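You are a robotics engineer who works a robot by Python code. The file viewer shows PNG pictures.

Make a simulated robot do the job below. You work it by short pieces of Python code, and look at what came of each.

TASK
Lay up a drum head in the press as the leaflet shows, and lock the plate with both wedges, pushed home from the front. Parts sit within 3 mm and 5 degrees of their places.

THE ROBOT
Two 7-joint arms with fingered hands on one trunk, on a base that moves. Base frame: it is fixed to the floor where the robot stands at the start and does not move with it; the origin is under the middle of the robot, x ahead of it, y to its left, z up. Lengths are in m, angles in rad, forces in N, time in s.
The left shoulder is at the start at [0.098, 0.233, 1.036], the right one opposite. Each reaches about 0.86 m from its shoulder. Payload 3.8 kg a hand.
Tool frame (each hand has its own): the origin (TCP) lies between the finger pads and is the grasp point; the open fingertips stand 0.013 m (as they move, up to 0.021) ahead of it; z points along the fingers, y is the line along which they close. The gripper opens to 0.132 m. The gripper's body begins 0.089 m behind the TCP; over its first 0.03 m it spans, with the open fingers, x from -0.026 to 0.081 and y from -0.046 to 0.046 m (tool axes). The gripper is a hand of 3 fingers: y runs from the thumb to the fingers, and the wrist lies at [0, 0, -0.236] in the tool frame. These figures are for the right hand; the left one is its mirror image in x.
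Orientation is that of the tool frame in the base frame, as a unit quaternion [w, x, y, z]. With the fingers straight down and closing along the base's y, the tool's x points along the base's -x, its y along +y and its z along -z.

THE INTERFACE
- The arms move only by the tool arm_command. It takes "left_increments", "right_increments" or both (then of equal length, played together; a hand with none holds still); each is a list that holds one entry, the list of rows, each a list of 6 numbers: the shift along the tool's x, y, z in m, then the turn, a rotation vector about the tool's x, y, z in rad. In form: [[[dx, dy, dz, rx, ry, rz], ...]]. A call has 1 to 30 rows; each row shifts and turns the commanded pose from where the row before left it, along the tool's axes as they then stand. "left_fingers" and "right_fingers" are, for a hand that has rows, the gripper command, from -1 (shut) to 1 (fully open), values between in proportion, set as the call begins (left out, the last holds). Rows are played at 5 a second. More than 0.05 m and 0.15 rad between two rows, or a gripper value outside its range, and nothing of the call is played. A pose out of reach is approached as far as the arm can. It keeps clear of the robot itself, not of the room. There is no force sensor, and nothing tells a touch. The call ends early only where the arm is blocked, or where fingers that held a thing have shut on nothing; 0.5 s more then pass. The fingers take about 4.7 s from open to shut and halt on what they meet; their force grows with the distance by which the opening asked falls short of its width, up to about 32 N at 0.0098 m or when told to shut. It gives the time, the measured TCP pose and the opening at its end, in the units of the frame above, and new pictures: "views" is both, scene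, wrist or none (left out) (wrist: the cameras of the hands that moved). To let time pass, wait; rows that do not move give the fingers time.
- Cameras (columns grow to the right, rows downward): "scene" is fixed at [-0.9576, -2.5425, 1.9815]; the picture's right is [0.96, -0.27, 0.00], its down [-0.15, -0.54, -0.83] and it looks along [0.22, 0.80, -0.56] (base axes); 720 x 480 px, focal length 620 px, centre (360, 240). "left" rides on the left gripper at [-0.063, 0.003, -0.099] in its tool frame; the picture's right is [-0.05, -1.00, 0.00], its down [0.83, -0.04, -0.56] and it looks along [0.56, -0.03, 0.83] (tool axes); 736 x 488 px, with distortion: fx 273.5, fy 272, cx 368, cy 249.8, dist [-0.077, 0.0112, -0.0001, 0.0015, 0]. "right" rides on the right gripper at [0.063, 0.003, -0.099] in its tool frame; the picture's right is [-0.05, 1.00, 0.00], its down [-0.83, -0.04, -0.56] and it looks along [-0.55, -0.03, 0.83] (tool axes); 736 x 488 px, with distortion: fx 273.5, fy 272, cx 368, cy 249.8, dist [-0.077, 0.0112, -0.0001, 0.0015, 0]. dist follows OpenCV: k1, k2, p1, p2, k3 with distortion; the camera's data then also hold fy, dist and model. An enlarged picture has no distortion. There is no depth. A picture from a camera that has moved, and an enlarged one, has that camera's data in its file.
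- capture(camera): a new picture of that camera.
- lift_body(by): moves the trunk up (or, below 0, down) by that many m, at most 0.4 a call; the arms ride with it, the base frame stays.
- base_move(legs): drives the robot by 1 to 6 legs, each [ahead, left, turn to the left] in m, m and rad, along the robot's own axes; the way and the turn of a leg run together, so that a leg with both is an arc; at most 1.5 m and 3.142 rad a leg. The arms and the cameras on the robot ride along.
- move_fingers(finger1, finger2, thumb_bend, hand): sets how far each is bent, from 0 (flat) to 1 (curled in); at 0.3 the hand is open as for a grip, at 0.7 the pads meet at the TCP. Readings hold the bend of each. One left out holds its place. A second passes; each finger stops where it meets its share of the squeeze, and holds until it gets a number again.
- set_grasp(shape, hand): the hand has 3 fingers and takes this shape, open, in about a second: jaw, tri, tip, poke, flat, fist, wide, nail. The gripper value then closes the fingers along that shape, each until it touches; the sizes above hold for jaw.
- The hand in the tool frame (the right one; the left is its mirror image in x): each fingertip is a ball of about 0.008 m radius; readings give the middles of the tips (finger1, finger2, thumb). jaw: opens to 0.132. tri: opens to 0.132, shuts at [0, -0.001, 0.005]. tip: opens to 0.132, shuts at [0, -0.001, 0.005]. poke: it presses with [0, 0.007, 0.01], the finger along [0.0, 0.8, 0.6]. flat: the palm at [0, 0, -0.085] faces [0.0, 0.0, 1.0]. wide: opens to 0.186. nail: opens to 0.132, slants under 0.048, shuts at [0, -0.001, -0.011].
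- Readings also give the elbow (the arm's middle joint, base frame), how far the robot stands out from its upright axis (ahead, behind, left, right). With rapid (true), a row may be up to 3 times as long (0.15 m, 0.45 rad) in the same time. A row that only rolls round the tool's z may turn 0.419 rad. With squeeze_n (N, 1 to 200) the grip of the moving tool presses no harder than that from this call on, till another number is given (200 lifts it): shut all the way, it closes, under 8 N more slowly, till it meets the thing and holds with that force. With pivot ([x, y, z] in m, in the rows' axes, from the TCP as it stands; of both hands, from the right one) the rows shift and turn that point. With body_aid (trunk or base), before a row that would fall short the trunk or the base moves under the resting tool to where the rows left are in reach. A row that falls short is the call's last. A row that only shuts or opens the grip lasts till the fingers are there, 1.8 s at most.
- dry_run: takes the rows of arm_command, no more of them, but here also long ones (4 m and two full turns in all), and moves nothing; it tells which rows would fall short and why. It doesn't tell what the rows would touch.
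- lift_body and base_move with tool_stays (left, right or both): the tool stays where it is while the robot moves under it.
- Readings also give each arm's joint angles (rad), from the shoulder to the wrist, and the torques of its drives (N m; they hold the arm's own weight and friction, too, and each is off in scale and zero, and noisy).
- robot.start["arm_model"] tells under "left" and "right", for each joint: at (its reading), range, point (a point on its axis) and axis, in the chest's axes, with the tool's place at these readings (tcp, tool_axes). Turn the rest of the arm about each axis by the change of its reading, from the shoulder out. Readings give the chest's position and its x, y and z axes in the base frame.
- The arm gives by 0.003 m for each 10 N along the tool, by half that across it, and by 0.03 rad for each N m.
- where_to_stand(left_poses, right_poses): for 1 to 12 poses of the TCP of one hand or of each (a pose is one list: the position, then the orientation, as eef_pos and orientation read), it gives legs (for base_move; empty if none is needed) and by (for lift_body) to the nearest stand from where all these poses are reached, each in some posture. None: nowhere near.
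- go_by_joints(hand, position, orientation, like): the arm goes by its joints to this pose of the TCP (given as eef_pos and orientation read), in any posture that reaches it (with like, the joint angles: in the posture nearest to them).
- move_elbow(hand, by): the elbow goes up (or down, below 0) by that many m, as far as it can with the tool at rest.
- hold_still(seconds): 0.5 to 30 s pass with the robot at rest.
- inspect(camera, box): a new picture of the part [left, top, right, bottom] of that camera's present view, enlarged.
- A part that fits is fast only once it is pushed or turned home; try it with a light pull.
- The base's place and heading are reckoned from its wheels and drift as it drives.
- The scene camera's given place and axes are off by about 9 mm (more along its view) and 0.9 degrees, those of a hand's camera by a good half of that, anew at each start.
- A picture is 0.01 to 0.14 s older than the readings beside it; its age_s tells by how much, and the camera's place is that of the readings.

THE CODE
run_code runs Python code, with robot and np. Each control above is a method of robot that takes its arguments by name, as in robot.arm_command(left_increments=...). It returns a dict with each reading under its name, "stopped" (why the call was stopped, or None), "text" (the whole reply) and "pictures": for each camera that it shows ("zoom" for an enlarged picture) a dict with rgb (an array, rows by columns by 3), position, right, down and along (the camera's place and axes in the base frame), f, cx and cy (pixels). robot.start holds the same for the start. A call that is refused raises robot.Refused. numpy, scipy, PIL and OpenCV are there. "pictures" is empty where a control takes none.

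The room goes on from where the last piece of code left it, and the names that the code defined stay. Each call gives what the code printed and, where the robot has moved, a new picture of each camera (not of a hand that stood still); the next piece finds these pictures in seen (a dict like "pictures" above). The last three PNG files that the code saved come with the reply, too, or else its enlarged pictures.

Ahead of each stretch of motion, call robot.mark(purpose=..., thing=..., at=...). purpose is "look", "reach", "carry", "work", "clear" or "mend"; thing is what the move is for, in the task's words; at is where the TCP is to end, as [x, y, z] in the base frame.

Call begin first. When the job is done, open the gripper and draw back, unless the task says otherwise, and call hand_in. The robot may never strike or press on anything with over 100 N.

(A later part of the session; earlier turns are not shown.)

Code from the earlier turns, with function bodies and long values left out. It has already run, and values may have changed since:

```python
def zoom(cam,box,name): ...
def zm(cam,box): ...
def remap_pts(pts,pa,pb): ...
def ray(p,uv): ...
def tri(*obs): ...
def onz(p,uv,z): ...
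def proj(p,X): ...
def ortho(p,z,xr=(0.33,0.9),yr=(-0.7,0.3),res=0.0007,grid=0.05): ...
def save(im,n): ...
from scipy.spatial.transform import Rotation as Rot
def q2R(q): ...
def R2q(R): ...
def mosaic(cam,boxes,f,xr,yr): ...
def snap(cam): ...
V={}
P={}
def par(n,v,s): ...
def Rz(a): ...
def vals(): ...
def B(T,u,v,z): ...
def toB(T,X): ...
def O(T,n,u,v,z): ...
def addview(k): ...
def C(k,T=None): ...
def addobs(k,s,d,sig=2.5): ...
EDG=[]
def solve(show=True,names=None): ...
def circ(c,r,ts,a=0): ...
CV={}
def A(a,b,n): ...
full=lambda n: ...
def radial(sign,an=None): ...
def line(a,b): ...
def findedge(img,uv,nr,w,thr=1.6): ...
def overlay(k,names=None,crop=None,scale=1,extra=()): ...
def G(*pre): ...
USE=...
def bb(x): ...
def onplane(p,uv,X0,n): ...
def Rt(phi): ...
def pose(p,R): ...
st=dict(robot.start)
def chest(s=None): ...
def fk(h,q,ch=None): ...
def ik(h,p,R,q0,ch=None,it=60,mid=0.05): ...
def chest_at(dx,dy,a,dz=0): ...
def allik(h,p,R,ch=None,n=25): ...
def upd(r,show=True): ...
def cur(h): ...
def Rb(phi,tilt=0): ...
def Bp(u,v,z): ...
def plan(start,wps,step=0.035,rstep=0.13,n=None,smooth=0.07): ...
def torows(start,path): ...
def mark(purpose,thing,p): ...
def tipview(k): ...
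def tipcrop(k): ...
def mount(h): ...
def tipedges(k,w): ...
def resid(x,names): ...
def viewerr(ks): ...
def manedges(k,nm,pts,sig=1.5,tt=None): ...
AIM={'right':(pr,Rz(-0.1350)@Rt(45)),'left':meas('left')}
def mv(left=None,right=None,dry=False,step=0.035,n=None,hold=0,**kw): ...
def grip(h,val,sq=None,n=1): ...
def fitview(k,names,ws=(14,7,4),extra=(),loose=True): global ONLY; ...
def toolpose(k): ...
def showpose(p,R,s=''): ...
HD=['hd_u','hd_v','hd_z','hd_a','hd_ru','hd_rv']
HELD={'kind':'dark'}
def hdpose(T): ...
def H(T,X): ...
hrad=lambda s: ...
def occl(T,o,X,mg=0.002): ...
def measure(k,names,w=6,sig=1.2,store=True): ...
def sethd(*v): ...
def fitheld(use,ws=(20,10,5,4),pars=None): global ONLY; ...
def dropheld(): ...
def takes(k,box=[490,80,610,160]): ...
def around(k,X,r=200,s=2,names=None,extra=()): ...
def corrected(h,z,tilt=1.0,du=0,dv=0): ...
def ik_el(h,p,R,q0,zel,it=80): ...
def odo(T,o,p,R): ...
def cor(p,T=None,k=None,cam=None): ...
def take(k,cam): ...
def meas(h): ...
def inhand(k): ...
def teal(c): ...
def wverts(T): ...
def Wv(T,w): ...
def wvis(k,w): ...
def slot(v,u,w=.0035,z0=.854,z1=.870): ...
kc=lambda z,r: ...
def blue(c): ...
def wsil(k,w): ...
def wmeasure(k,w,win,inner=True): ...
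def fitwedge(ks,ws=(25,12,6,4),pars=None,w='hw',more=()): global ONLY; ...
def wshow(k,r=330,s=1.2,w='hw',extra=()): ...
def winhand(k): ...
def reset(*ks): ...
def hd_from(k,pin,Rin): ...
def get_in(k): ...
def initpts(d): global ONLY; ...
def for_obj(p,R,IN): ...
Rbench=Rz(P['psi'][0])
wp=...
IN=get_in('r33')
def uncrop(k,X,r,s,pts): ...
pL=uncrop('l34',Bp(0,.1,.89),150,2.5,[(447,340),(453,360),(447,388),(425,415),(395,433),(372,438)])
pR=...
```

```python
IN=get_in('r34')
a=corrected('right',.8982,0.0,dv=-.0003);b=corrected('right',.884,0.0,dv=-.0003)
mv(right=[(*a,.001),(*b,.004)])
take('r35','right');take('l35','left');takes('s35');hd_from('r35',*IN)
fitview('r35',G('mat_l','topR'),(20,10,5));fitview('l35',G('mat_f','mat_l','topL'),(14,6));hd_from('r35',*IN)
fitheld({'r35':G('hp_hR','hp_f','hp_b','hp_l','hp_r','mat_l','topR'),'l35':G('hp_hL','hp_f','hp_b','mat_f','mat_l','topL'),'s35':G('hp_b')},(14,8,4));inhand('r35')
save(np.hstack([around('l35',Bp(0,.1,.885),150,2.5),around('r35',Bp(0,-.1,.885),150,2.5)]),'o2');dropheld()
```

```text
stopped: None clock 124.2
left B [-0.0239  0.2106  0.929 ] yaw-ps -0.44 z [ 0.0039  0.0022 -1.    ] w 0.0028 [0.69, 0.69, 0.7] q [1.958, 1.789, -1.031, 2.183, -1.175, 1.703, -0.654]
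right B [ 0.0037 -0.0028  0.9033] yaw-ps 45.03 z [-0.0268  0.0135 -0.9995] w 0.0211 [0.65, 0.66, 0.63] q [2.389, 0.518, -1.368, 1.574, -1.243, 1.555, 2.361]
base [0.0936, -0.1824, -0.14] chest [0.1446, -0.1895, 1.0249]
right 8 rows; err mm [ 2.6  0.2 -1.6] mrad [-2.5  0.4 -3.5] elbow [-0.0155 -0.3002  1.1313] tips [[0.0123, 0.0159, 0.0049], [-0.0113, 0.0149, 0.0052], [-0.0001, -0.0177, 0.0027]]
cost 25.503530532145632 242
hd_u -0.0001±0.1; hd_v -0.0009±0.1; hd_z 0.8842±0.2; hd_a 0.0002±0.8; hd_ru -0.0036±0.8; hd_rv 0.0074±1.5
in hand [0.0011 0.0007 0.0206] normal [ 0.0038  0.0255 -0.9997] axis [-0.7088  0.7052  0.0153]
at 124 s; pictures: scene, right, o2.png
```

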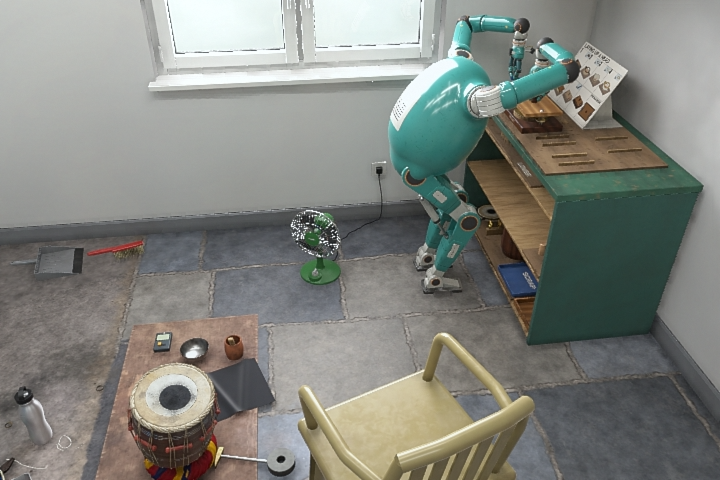

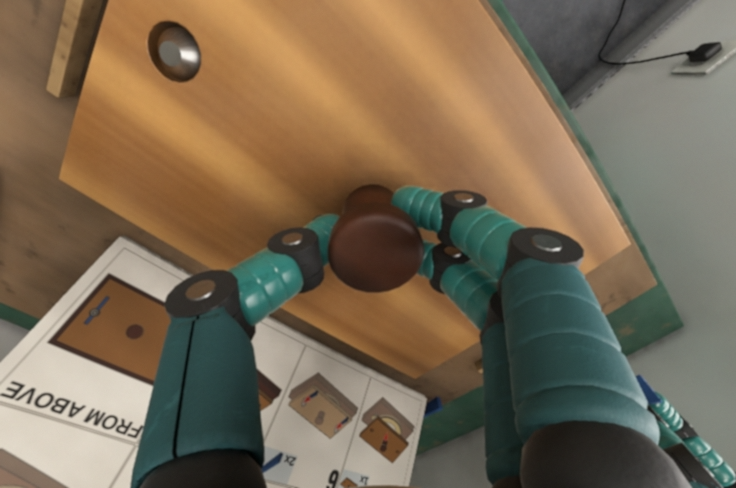

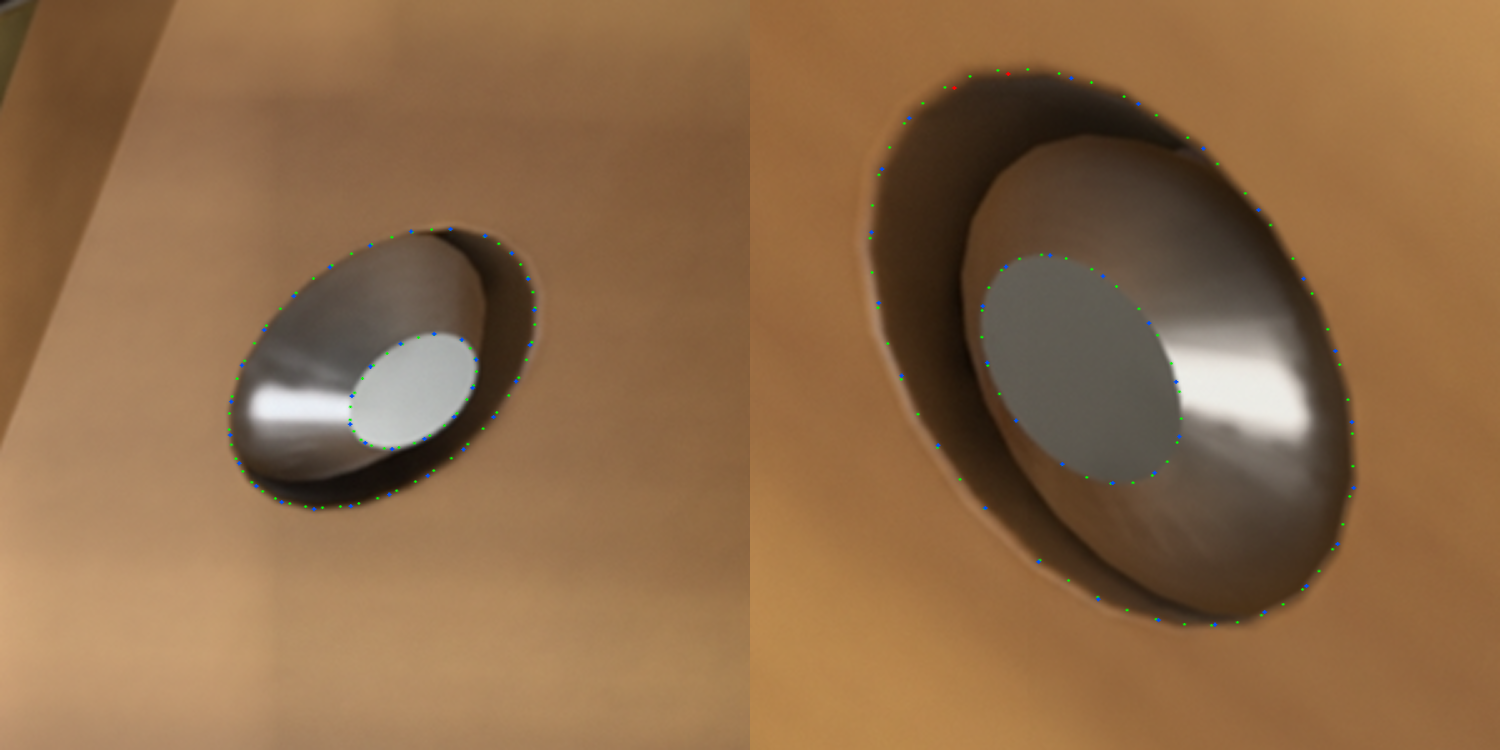

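```python
IN=get_in('r35')
a=corrected('right',.878,0.0,dv=-.0001);b=corrected('right',.856,0.0,dv=-.0001)
mv(right=[(*a,.004),(*b,.004)])
take('r36','right');take('l36','left');takes('s36');hd_from('r36',*IN)
fitview('r36',G('mat_l','topR'),(20,10,5));fitview('l36',G('mat_f','mat_l','topL'),(14,6));hd_from('r36',*IN)
fitheld({'r36':G('hp_f','hp_b','hp_l','hp_r','mat_l','topR'),'l36':G('hp_f','hp_b','mat_f','mat_l','topL','coneL'),'s36':G('hp_b')},(14,8,4));inhand('r36')
save(np.hstack([around('l36',Bp(0,.1,.87),200,2),around('s36',Bp(0,-.1,.86),160,2.5)]),'o2');dropheld()
```

```text
stopped: None clock 126.4
left B [-0.0241  0.2105  0.9292] yaw-ps -0.44 z [ 0.0039  0.0022 -1.    ] w 0.0028 [0.69, 0.69, 0.7] q [1.958, 1.789, -1.031, 2.183, -1.175, 1.703, -0.654]
right B [ 0.0025 -0.0008  0.8769] yaw-ps 45.03 z [-0.0241  0.0126 -0.9996] w 0.0214 [0.65, 0.66, 0.63] q [2.353, 0.506, -1.396, 1.597, -1.283, 1.515, 2.377]
base [0.0936, -0.1824, -0.14] chest [0.1443, -0.1896, 1.0249]
right 10 rows; err mm [1.3 1.4 0.2] mrad [-3.4 -2.3 -3.3] elbow [-0.012  -0.3065  1.1195] tips [[0.0126, 0.0159, 0.0041], [-0.0122, 0.0148, 0.0048], [-0.0001, -0.0177, 0.0027]]
cost 22.188043647810595 216
hd_u -0.0008±0.1; hd_v 0.0009±0.2; hd_z 0.8576±0.2; hd_a 0.0002±1.0; hd_ru -0.0012±1.0; hd_rv 0.0021±2.1
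in hand [0.0009 0.0005 0.0204] normal [ 0.0089  0.0259 -0.9996] axis [-0.7091  0.705   0.0119]
at 126 s; pictures: scene, right, o2.png
```

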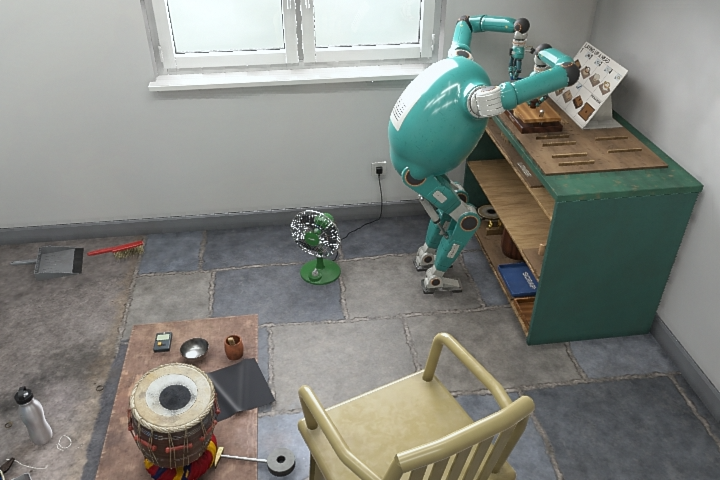

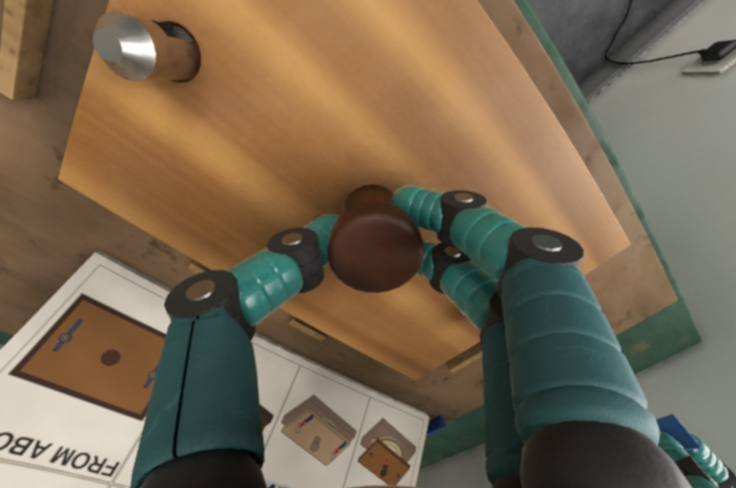

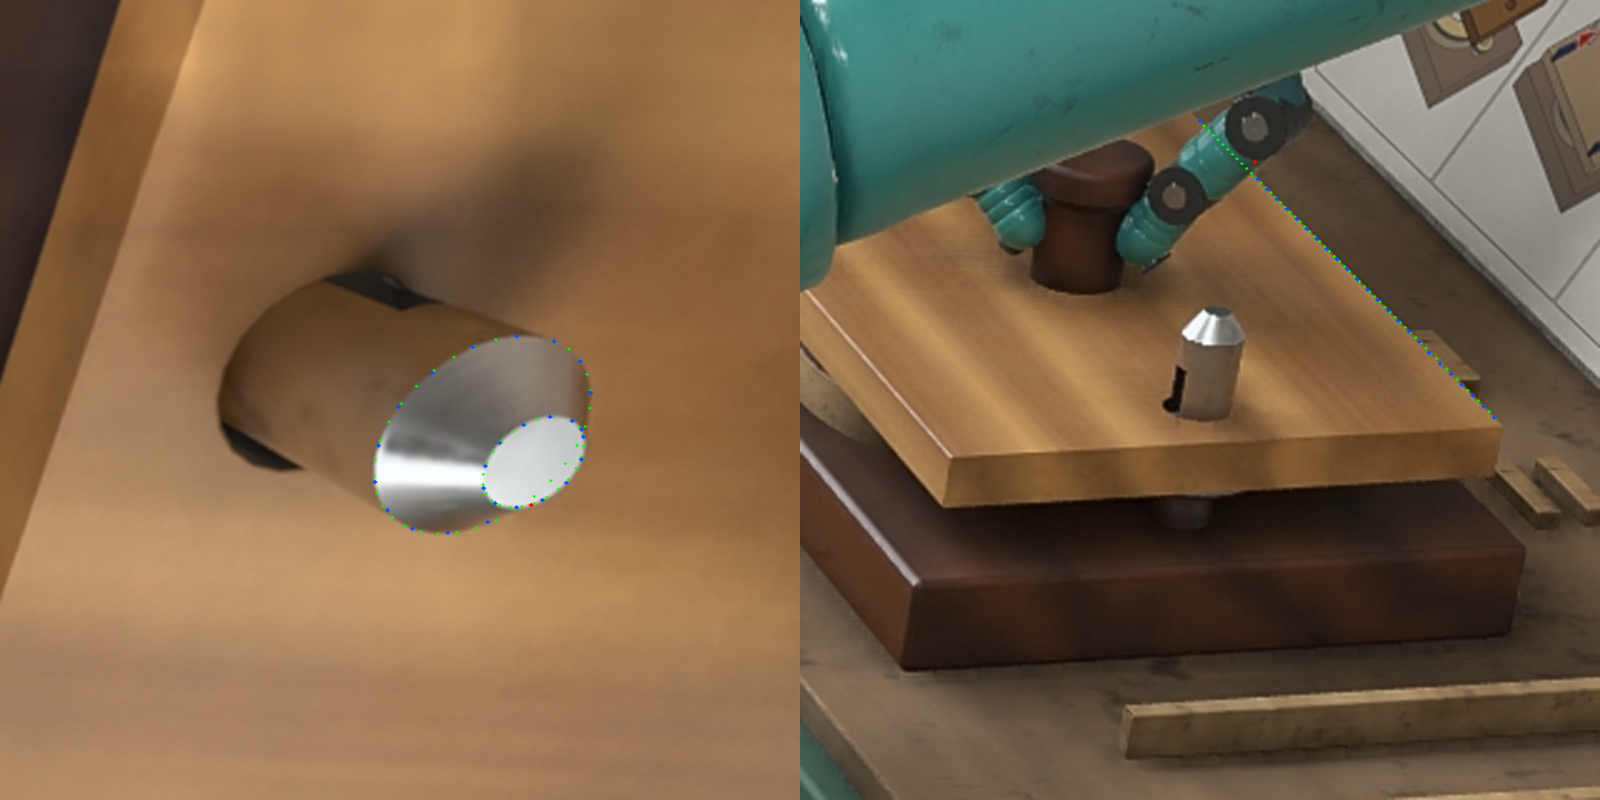

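```python
PL=[P[n][0] for n in HD]
AIM['right']=(toolpose('r36')[0],AIM['right'][1]);pk=Bp(-.045,-.27,.94)
wp=[(Bp(0,0,.935),Rb(48),.022),(pk,Rb(73),.035)]
mv(right=wp,dry=True)
mark('clear','plate',pk)
grip('right',.056/.093-1)
mv(right=wp,right_fingers=.132/.093-1)
take('r37','right');take('l37','left');takes('s37');sethd(*PL)
fitview('r37',G('mat_l','top','mat_f','coneR'),(20,10,5));fitview('l37',G('mat_f','mat_l','topL'),(14,6))
fitheld({'r37':G('hp_b','hp_l','mat_l','top','coneR'),'l37':G('hp_f','hp_b','mat_f','mat_l','topL','coneL'),'s37':G('hp_b')},(8,4));dropheld()
PL=[P[n][0] for n in HD]
save(overlay('r37',USE['r37'],None,.55),'o1')
n=np.array([-.0069,.1735,-.9848]);x=np.array([-1,.0046,.0078]);hd_from('l37',np.array([.0157,-.0011,.0165]),np.c_[x,np.cross(n,x),n])
fitwedge(['l37'],(20,10,6,4));winhand('l37');takes('s37',[470,30,590,110])
save(np.hstack([wshow('l37',330,1.2)[:792],wshow('s37',99,4)]),'o2');dropheld()
```

```text
13 every row is in reach
right fingertips at the last pose, as now bent (base frame): [[0.427, -0.407, 0.934], [0.438, -0.386, 0.934], [0.463, -0.411, 0.935]]
grip None 127.8 0.0563 [0.53, 0.53, 0.53] [[0.0124, 0.0353, 0.005], [-0.0119, 0.0364, 0.0039], [0.0004, -0.0368, 0.0046]] [ 0.002  -0.0021  0.8746]
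stopped: None clock 130.9
left B [-0.0241  0.2107  0.9292] yaw-ps -0.44 z [ 0.002   0.0001 -1.    ] w 0.0028 [0.69, 0.69, 0.7] q [1.957, 1.791, -1.031, 2.183, -1.175, 1.702, -0.654]
right B [-0.0452 -0.2748  0.9383] yaw-ps 72.95 z [ 0.0026 -0.0031 -1.    ] w 0.1319 [0.3, 0.3, 0.29] q [2.248, 1.388, -1.18, 2.258, -1.119, 1.667, 1.719]
base [0.0936, -0.1824, -0.14] chest [0.1443, -0.1895, 1.0252]
right 13 rows; err mm [-0.4 -2.5 -1.7] mrad [-3.  -2.6  1. ] elbow [-0.1153 -0.559   1.1335] tips [[0.012, 0.0738, 0.0054], [-0.0117, 0.0739, 0.0048], [0.0003, -0.0748, 0.0047]]
cost 12.679385475664747 275
hd_u -0.0007±0.2; hd_v 0.0024±0.6; hd_z 0.8572±0.2; hd_a -0.0010±1.3; hd_ru -0.0012±1.4; hd_rv -0.0008±2.1
cost 5.047914600907655 98
hd_u -0.0417±0.1; hd_v 0.2113±0.1; hd_z 0.9136±0.3; hd_a 0.0216±1.9; hd_ru -0.1488±7.6; hd_rv 0.0097±16.4
wedge in hand [ 0.0159 -0.0014  0.0164] axis [-0.9996  0.0248  0.0154] up [-0.0115  0.1474 -0.989 ]
tips in wedge frame [[0.0286, 0.009, 0.0134], [0.0041, 0.0085, 0.0128], [0.0151, -0.0084, 0.0114]]
at 131 s; pictures: scene, right, o1.png, o2.png
```

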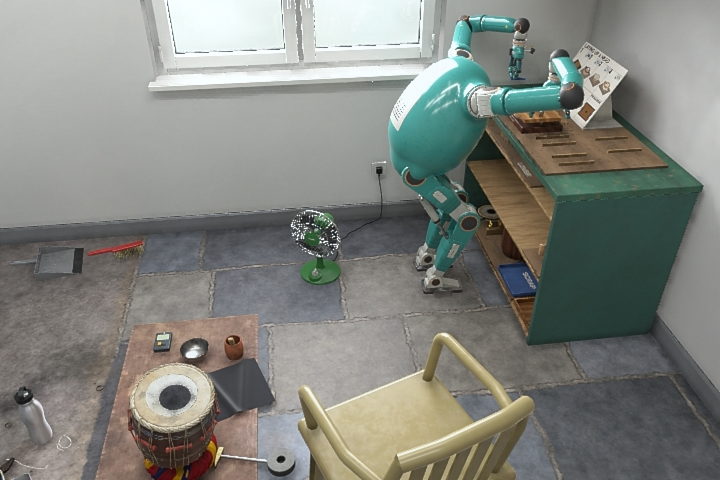

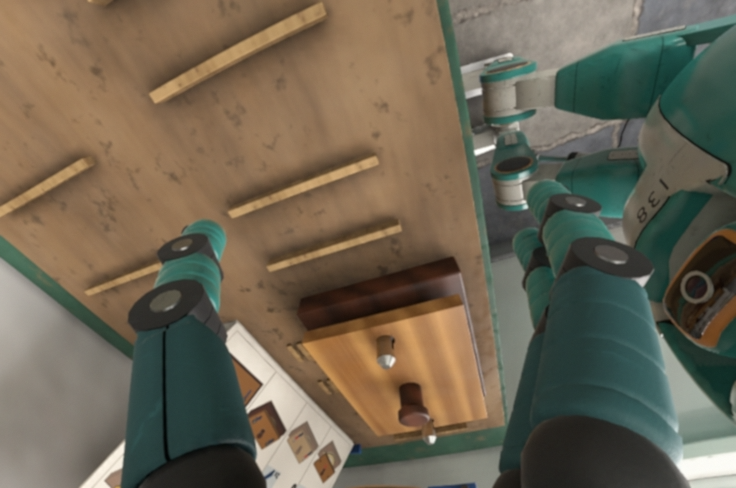

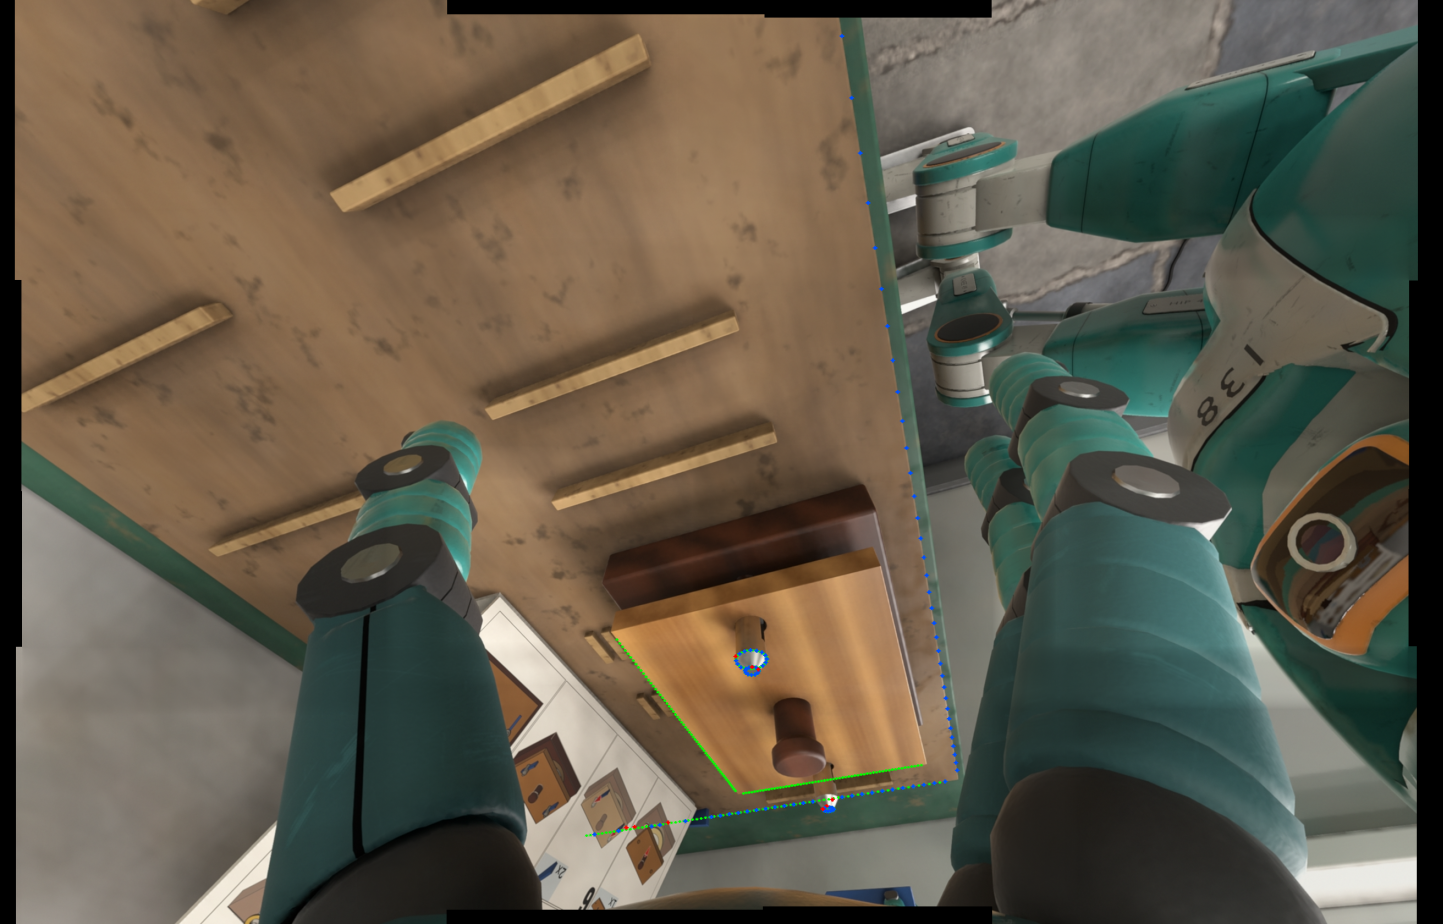

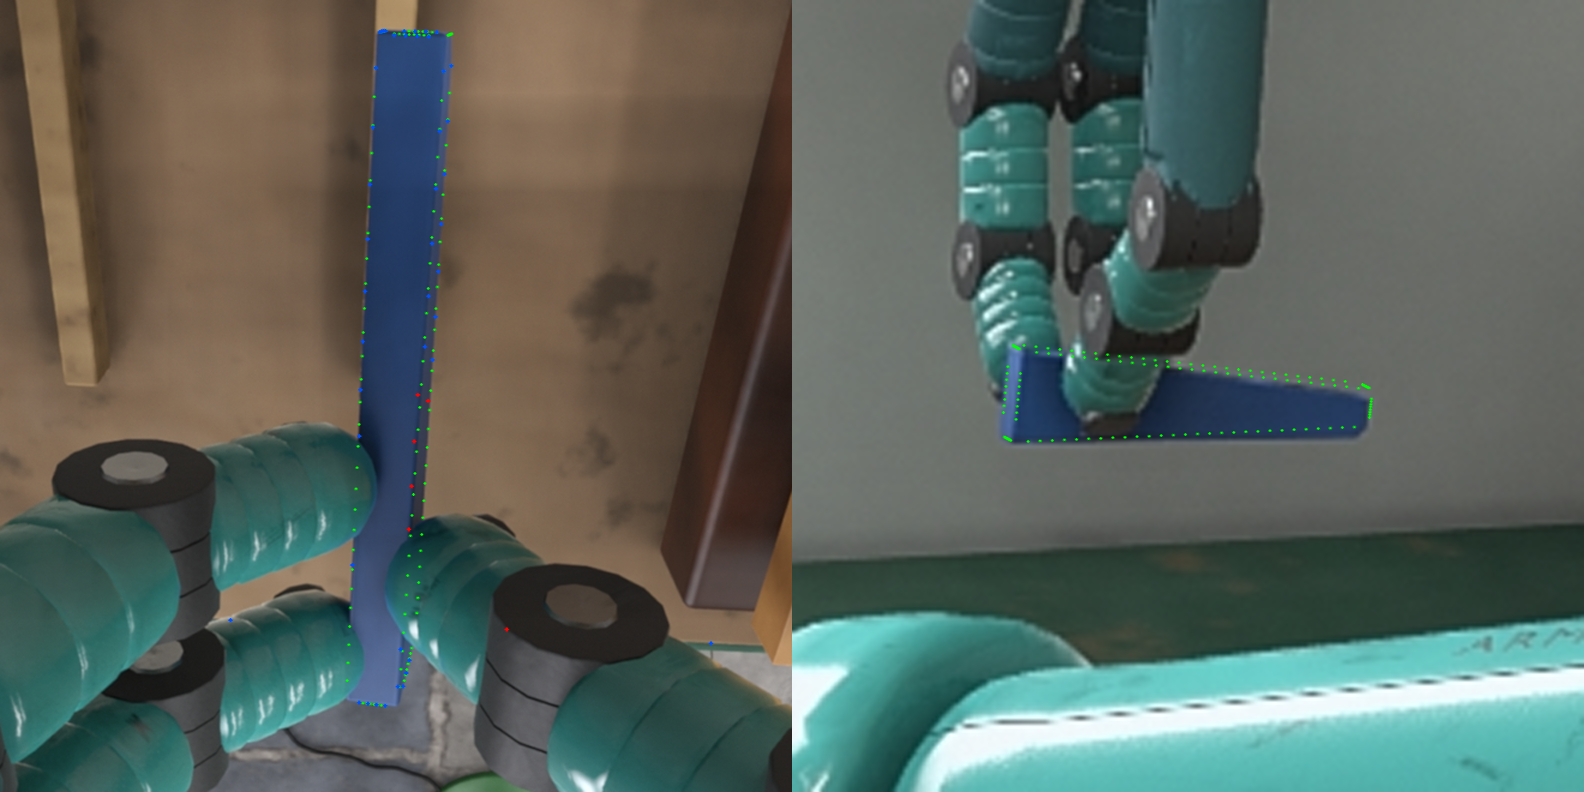

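```python
fitwedge(['l37','s37'],(8,6,4));winhand('l37');dropheld()
IN=get_in('l37');h=P['h'][0]
wp=[(*for_obj(Bp(-.088,h+.025,.885),Rbench,IN),.022),(*for_obj(Bp(-.089,h,.8615),Rbench,IN),.01)]
showpose(*wp[-1][:2]);mv(left=wp,dry=True)
q=st['left_joint angles']
for p,R in plan(AIM['left'],wp):
    q,e,el=ik_el('left',p-(meas('left')[0]-np.array(st['left_eef_pos'])),R,q,1.10);print(np.round(q,2),bb(el))
```

```text
cost 9.714966914624483 132
hd_u -0.0418±0.0; hd_v 0.2113±0.1; hd_z 0.9141±0.3; hd_a 0.0245±1.8; hd_ru -0.1581±7.0; hd_rv 0.0453±6.8
wedge in hand [ 0.016  -0.0015  0.0159] axis [-0.9984  0.0247  0.0514] up [-0.047   0.1566 -0.9865]
tips in wedge frame [[0.0283, 0.0089, 0.014], [0.0038, 0.0086, 0.0125], [0.0147, -0.0084, 0.0114]]
 [-0.0738  0.0983  0.8782] yaw -1.43 z [ 0.0514  0.1552 -0.9865]
11 every row is in reach
left fingertips at the last pose, as now bent (base frame): [[0.482, -0.027, 0.875], [0.458, -0.024, 0.874], [0.467, -0.043, 0.873]]
[ 1.72  1.74 -0.75  2.19 -1.19  1.76 -0.6 ] [-0.2141  0.4287  1.1   ]
[ 1.78  1.72 -0.8   2.24 -1.2   1.76 -0.53] [-0.2048  0.4251  1.1   ]
[ 1.85  1.67 -0.86  2.3  -1.21  1.76 -0.43] [-0.1903  0.4188  1.1   ]
[ 1.91  1.61 -0.91  2.36 -1.22  1.77 -0.33] [-0.1732  0.4102  1.1   ]
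[ 1.96  1.55 -0.95  2.4  -1.23  1.78 -0.23] [-0.1537  0.3986  1.1   ]
[ 2.    1.47 -0.99  2.44 -1.23  1.79 -0.13] [-0.1344  0.3853  1.1   ]
[ 2.03  1.43 -1.03  2.45 -1.24  1.79 -0.07] [-0.1221  0.3755  1.1   ]
[ 2.04  1.4  -1.06  2.46 -1.26  1.77 -0.05] [-0.1153  0.3697  1.1   ]
[ 2.06  1.38 -1.1   2.46 -1.28  1.76 -0.02] [-0.1092  0.3642  1.1   ]
[ 2.07  1.36 -1.12  2.46 -1.29  1.74 -0.01] [-0.1046  0.3598  1.1   ]
[ 2.07  1.35 -1.14  2.46 -1.3   1.74  0.  ] [-0.1023  0.3576  1.1   ]
at 131 s; pictures: scene
```

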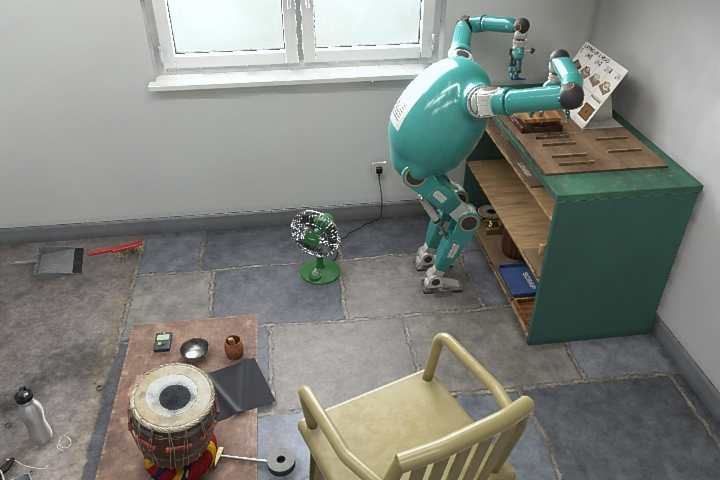

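```python
AIM['left']=(toolpose('l37')[0],AIM['left'][1])
mark('carry','wedge',wp[-1][0])
mv(left=wp)
HELD['kind']=None
for n,v in zip(('sp_u','sp_v','sp_z','sp_a'),(-.0007,.0009,.8575,0)): par(n,v,.002)
for nm,a,b,nv in(('sp_f',(-1,1),(-1,-1),(-1,0,0)),('sp_b',(1,1),(1,-1),(1,0,0)),('sp_l',(-1,1),(1,1),(0,1,0)),('sp_r',(-1,-1),(1,-1),(0,-1,0))):
    CV[nm]=((lambda T,ts,a=np.array(a+(0,)),b=np.array(b+(0,)):B(T,T['sp_u'],T['sp_v'],T['sp_z'])+((a+np.outer(ts,b-a))*[T['pla'],T['plb'],0])@Rz(T['psi']+T['sp_a']).T),np.linspace(.03,.97,30),lambda T,ts,nv=nv:np.tile(Rz(T['psi'])@nv,(len(ts),1)))
take('l38','left');take('r38','right');takes('s38',[470,60,590,140])
fitview('l38',G('mat_f','mat_l','sp_f'),(14,6));fitview('l38',G('mat_f','mat_l','sp_f','topL','coneL'),(24,12,6,4));fitview('r38',G('mat_l','top','mat_f','coneR','sp_b'),(20,10,5))
hd_from('l38',*IN);fitwedge(['l38'],(12,6,4));fitwedge(['l38','r38'],(8,6,4));winhand('l38')
def wrep():
    X=Wv(vals(),'hw');print('head bottom',bb(X[:2].mean(0)),'tip bottom',bb(X[4:6].mean(0)),'tip top',bb(X[6:].mean(0)),'h',round(P['h'][0],4))
wrep()
save(overlay('l38',USE['l38']+wvis('l38','hw'),(700,0,2000,1100),1),'o1');save(np.hstack([wshow('r38',130,3),wshow('s38',130,3)]),'o2');dropheld()
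```

```text
stopped: None clock 133.4
left B [-0.0695  0.0975  0.8772] yaw-ps -1.43 z [ 0.0498  0.1524 -0.9871] w 0.0028 [0.69, 0.69, 0.7] q [2.051, 1.356, -1.121, 2.457, -1.307, 1.74, -0.01]
right B [-0.0448 -0.2751  0.9378] yaw-ps 72.79 z [ 0.0039 -0.0046 -1.    ] w 0.1319 [0.3, 0.3, 0.29] q [2.248, 1.388, -1.182, 2.257, -1.121, 1.667, 1.719]
base [0.0936, -0.1824, -0.14] chest [0.1444, -0.1895, 1.0252]
left 11 rows; err mm [ 3.3  1.5 -1. ] mrad [-2.8  1.6  2.3] elbow [-0.1006  0.3587  1.0979] tips [[-0.0126, 0.0102, 0.0049], [0.0119, 0.009, 0.0051], [0.0005, -0.0077, 0.0041]]
cost 5.729135458220234 112
hd_u -0.0870±0.1; hd_v 0.1025±0.2; hd_z 0.8604±0.4; hd_a -0.0012±2.9; hd_ru 0.0129±18.3; hd_rv -0.0184±17.5
cost 21.79506563509073 285
hd_u -0.0870±0.0; hd_v 0.1025±0.2; hd_z 0.8604±0.2; hd_a 0.0011±2.0; hd_ru 0.0145±17.5; hd_rv -0.0047±4.4
wedge in hand [ 0.0161 -0.0013  0.0162] axis [-0.9986  0.0247  0.0457] up [-0.0418  0.1403 -0.9892]
tips in wedge frame [[0.0284, 0.0089, 0.014], [0.0039, 0.0085, 0.0126], [0.0149, -0.0085, 0.0118]]
head bottom [-0.087   0.1025  0.8604] tip bottom [-0.0127  0.1026  0.8608] tip top [-0.0127  0.1025  0.868 ] h 0.0998
at 133 s; pictures: scene, left, o1.png, o2.png
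```

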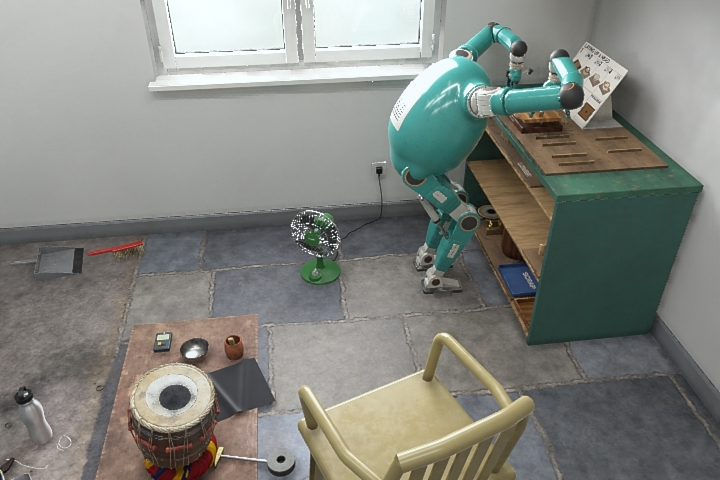

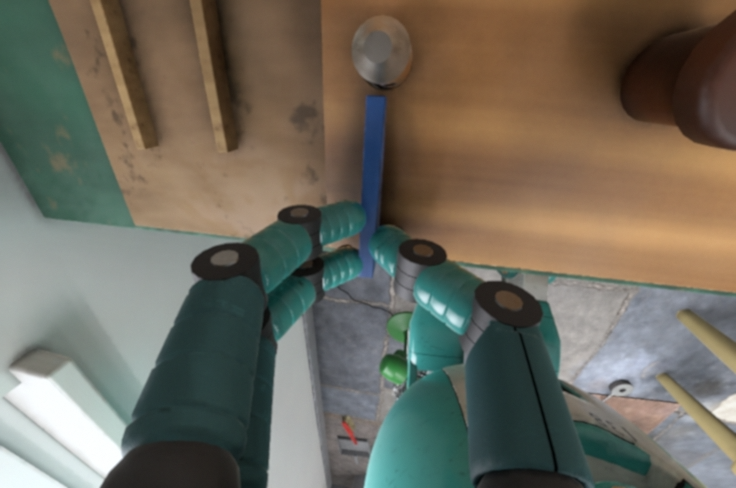

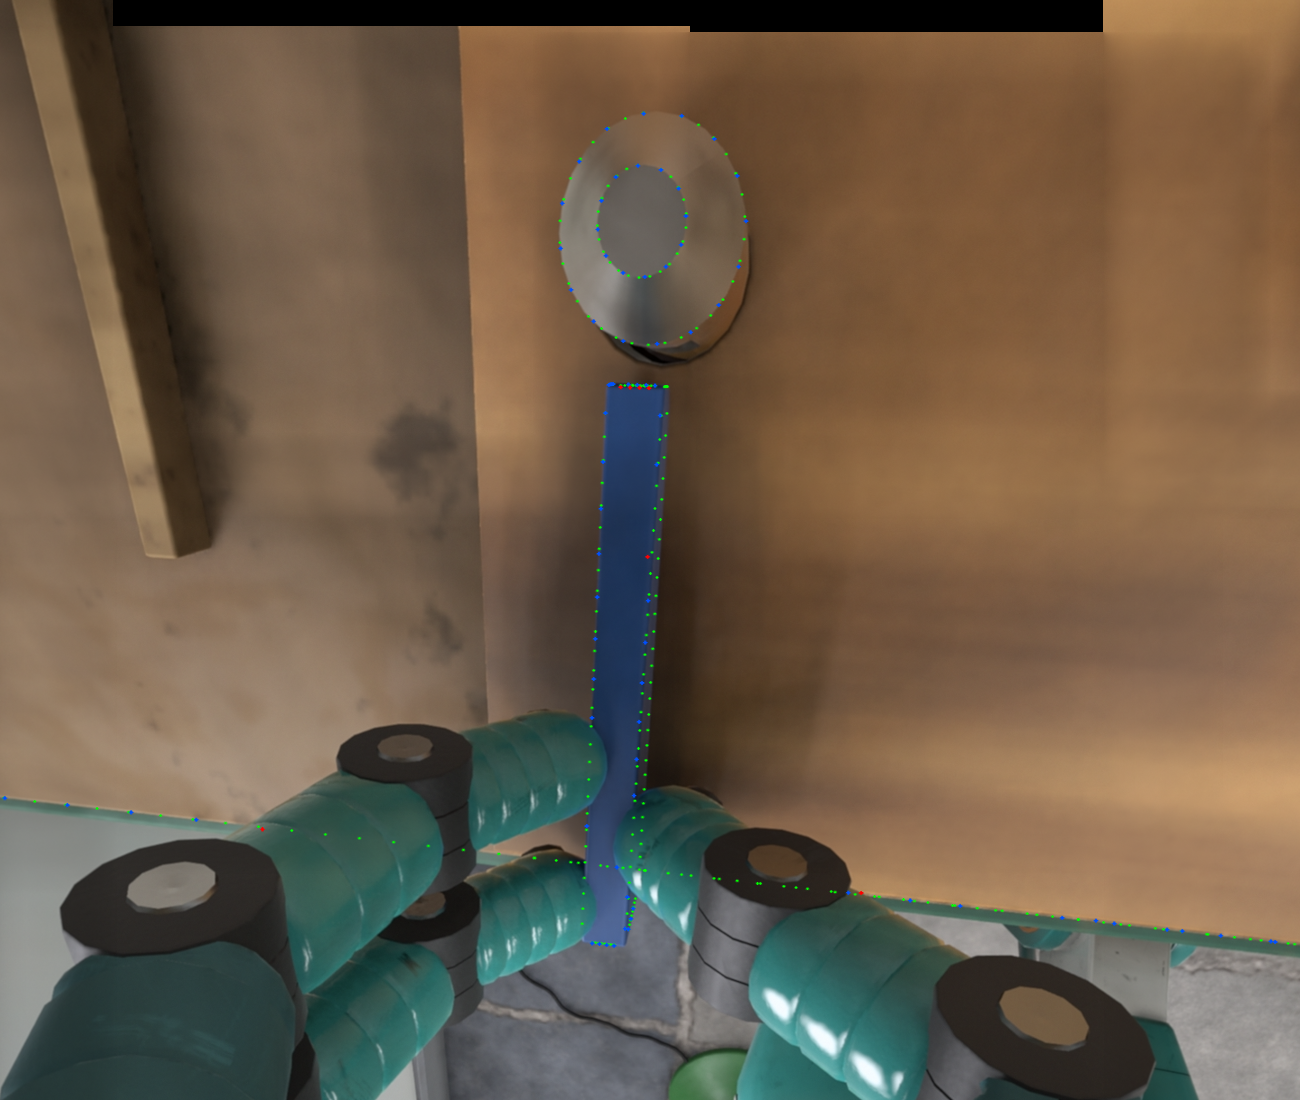

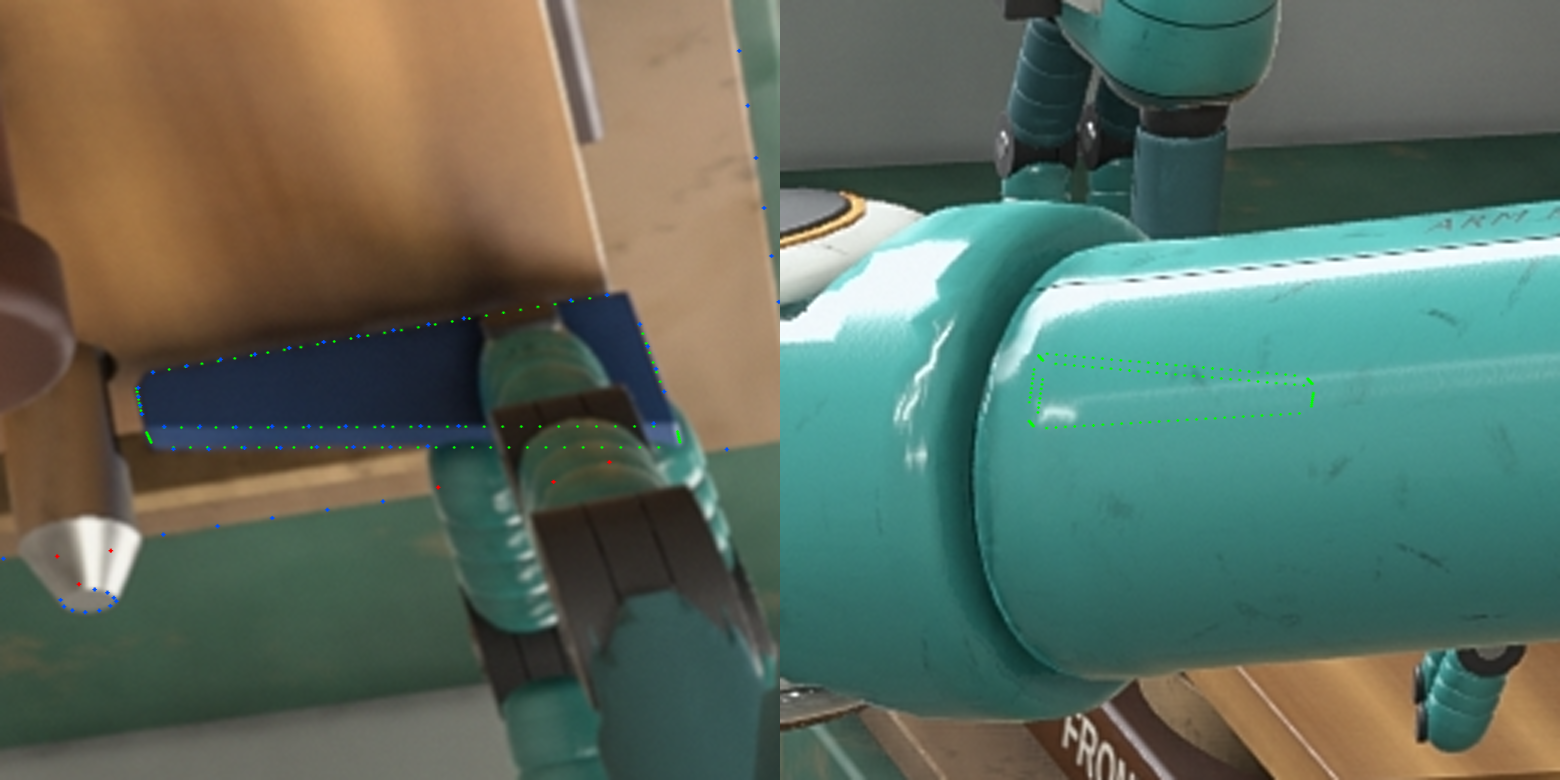

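```python
def nudge(hand,du,dv,dz,rv=(0,0,0)):
    a,Ra=AIM[hand];D=Rot.from_rotvec(Rbench@np.array(rv,float)).as_matrix();return a+Rbench@[du,dv,dz],D@Ra
NV=[38]
def wlook(side='L',pic=True,post=True):
    global IN
    NV[0]+=1;l,r=f'l{NV[0]}',f'r{NV[0]}';take(l,'left');take(r,'right')
    base=G('mat_f','mat_l','sp_f') if side=='L' else G('mat_f','sp_f','sp_r')
    fitview(l,base,(14,6))
    if post: fitview(l,base+['top'+side,'cone'+side],(30,16,8,4))
    fitview(r,G('mat_l','topR','mat_f','coneR','sp_b'),(20,10,5))
    hd_from(l,*IN);fitwedge([l],(20,10,6));fitwedge([l,r],(10,6,4));winhand(l);wrep();IN=get_in(l);showpose(*toolpose(l),'tool');showpose(*AIM['left'],'aim')
    if pic: save(np.hstack([overlay(l,USE[l]+wvis(l,'hw'),(1000,0,1700,1000),.78),wshow(r,130 if side=='L' else 195,3 if side=='L' else 2)]),'o1')
    dropheld()
IN=get_in('l38')
mv(left=[(*nudge('left',.0012,-.0026,-.0016),.002)])
wlook()
```

```text
stopped: None clock 134.5
left B [-0.069   0.0946  0.8767] yaw-ps -1.43 z [ 0.0498  0.1524 -0.9871] w 0.0028 [0.69, 0.69, 0.7] q [2.053, 1.344, -1.122, 2.456, -1.306, 1.742, 0.002]
right B [-0.0448 -0.2752  0.9379] yaw-ps 72.79 z [ 0.0039 -0.0046 -1.    ] w 0.1319 [0.3, 0.3, 0.29] q [2.248, 1.389, -1.182, 2.257, -1.121, 1.667, 1.719]
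base [0.0936, -0.1824, -0.14] chest [0.1443, -0.1895, 1.0252]
left 4 rows; err mm [2.7 1.1 0.1] mrad [-2.8  1.6  2.3] elbow [-0.0973  0.3569  1.0961] tips [[-0.0126, 0.0102, 0.0049], [0.0119, 0.009, 0.0051], [0.0005, -0.0077, 0.0041]]
cost 7.428139930703966 107
hd_u -0.0878±0.1; hd_v 0.0995±0.2; hd_z 0.8610±0.6; hd_a 0.0048±4.6; hd_ru 0.0425±12.3; hd_rv 0.0443±32.1
cost 24.191636288245174 271
hd_u -0.0876±0.1; hd_v 0.0996±0.2; hd_z 0.8597±0.2; hd_a 0.0008±2.3; hd_ru 0.0467±11.3; hd_rv -0.0037±4.8
wedge in hand [ 0.0161 -0.0009  0.0165] axis [-0.9986  0.0244  0.0464] up [-0.0435  0.1081 -0.9932]
tips in wedge frame [[0.0284, 0.009, 0.0139], [0.0039, 0.0085, 0.0125], [0.0148, -0.0085, 0.0122]]
head bottom [-0.0876  0.0996  0.8597] tip bottom [-0.0132  0.0997  0.86  ] tip top [-0.0133  0.0994  0.8672] h 0.0998
tool [-0.0723  0.0976  0.8768] yaw -1.34 z [ 0.05    0.1531 -0.9869]
aim [-0.0726  0.0957  0.8766] yaw -1.43 z [ 0.0514  0.1552 -0.9865]
at 134 s; pictures: scene, left, o1.png
```

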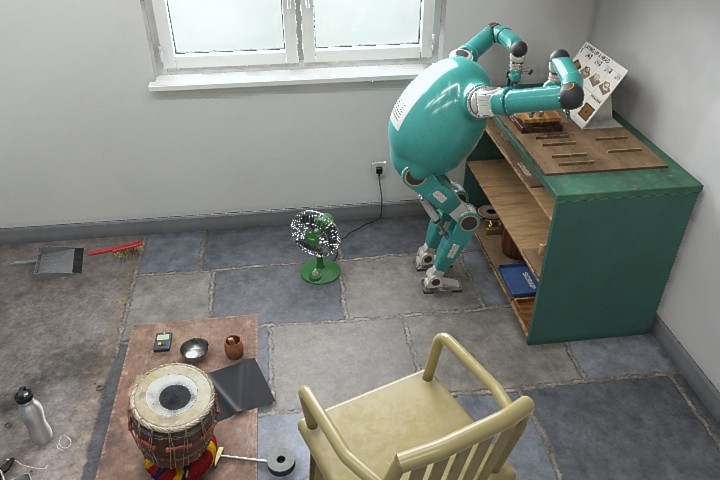

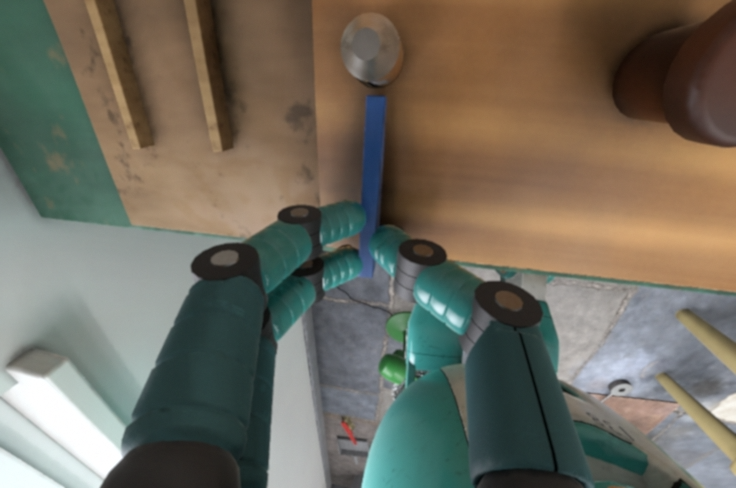

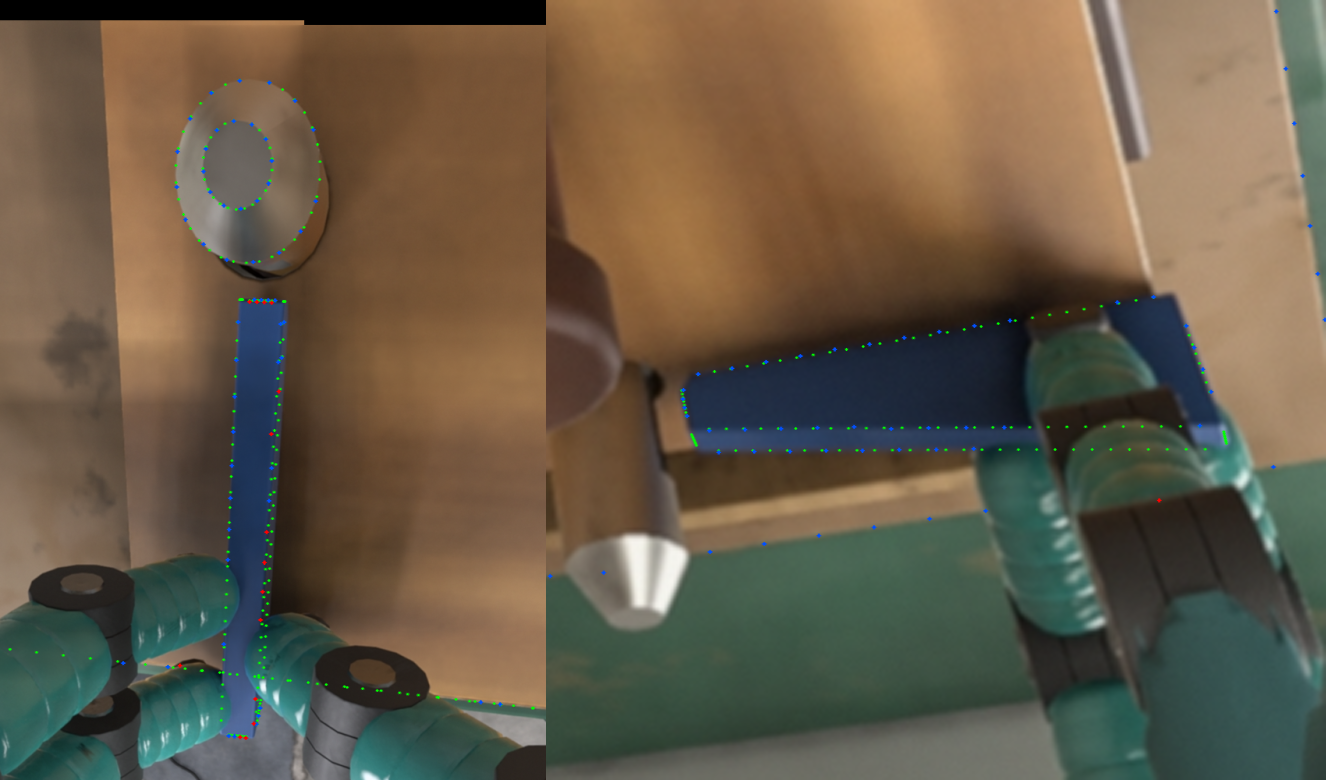

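```python
mark('work','wedge',Bp(-.028,.097,.875))
mv(left=[(*nudge('left',.0035,.0001,-.0007),.003)])
wlook()
```

```text
stopped: None clock 135.2
left B [-0.0663  0.0937  0.8756] yaw-ps -1.43 z [ 0.0498  0.1524 -0.9871] w 0.0028 [0.69, 0.69, 0.7] q [2.049, 1.34, -1.124, 2.447, -1.314, 1.742, -0.005]
right B [-0.0448 -0.2751  0.9378] yaw-ps 72.79 z [ 0.0039 -0.0046 -1.    ] w 0.1319 [0.3, 0.3, 0.29] q [2.248, 1.389, -1.182, 2.257, -1.121, 1.667, 1.719]
base [0.0936, -0.1824, -0.14] chest [0.1444, -0.1895, 1.0252]
left 3 rows; err mm [ 1.8  0.2 -0.3] mrad [-2.8  1.6  2.3] elbow [-0.1009  0.3539  1.0956] tips [[-0.0126, 0.0102, 0.0049], [0.0119, 0.009, 0.0051], [0.0005, -0.0077, 0.0041]]
cost 9.275913700950301 99
hd_u -0.0848±0.1; hd_v 0.0987±0.3; hd_z 0.8591±0.4; hd_a -0.0054±3.1; hd_ru 0.0378±22.0; hd_rv -0.0232±19.2
cost 28.135566084859985 265
hd_u -0.0849±0.0; hd_v 0.0987±0.3; hd_z 0.8585±0.2; hd_a -0.0018±2.7; hd_ru 0.0302±21.2; hd_rv -0.0083±4.8
wedge in hand [ 0.0162 -0.001   0.0171] axis [-0.9988  0.0236  0.0428] up [-0.0396  0.1228 -0.9916]
tips in wedge frame [[0.0285, 0.0089, 0.0146], [0.004, 0.0084, 0.0133], [0.015, -0.0086, 0.0127]]
head bottom [-0.0849  0.0987  0.8585] tip bottom [-0.0105  0.0985  0.8591] tip top [-0.0106  0.0983  0.8664] h 0.0998
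tool [-0.0696  0.0966  0.8763] yaw -1.41 z [ 0.0512  0.1515 -0.9871]
aim [-0.0691  0.0958  0.8759] yaw -1.43 z [ 0.0514  0.1552 -0.9865]
at 135 s; pictures: scene, left, o1.png
```

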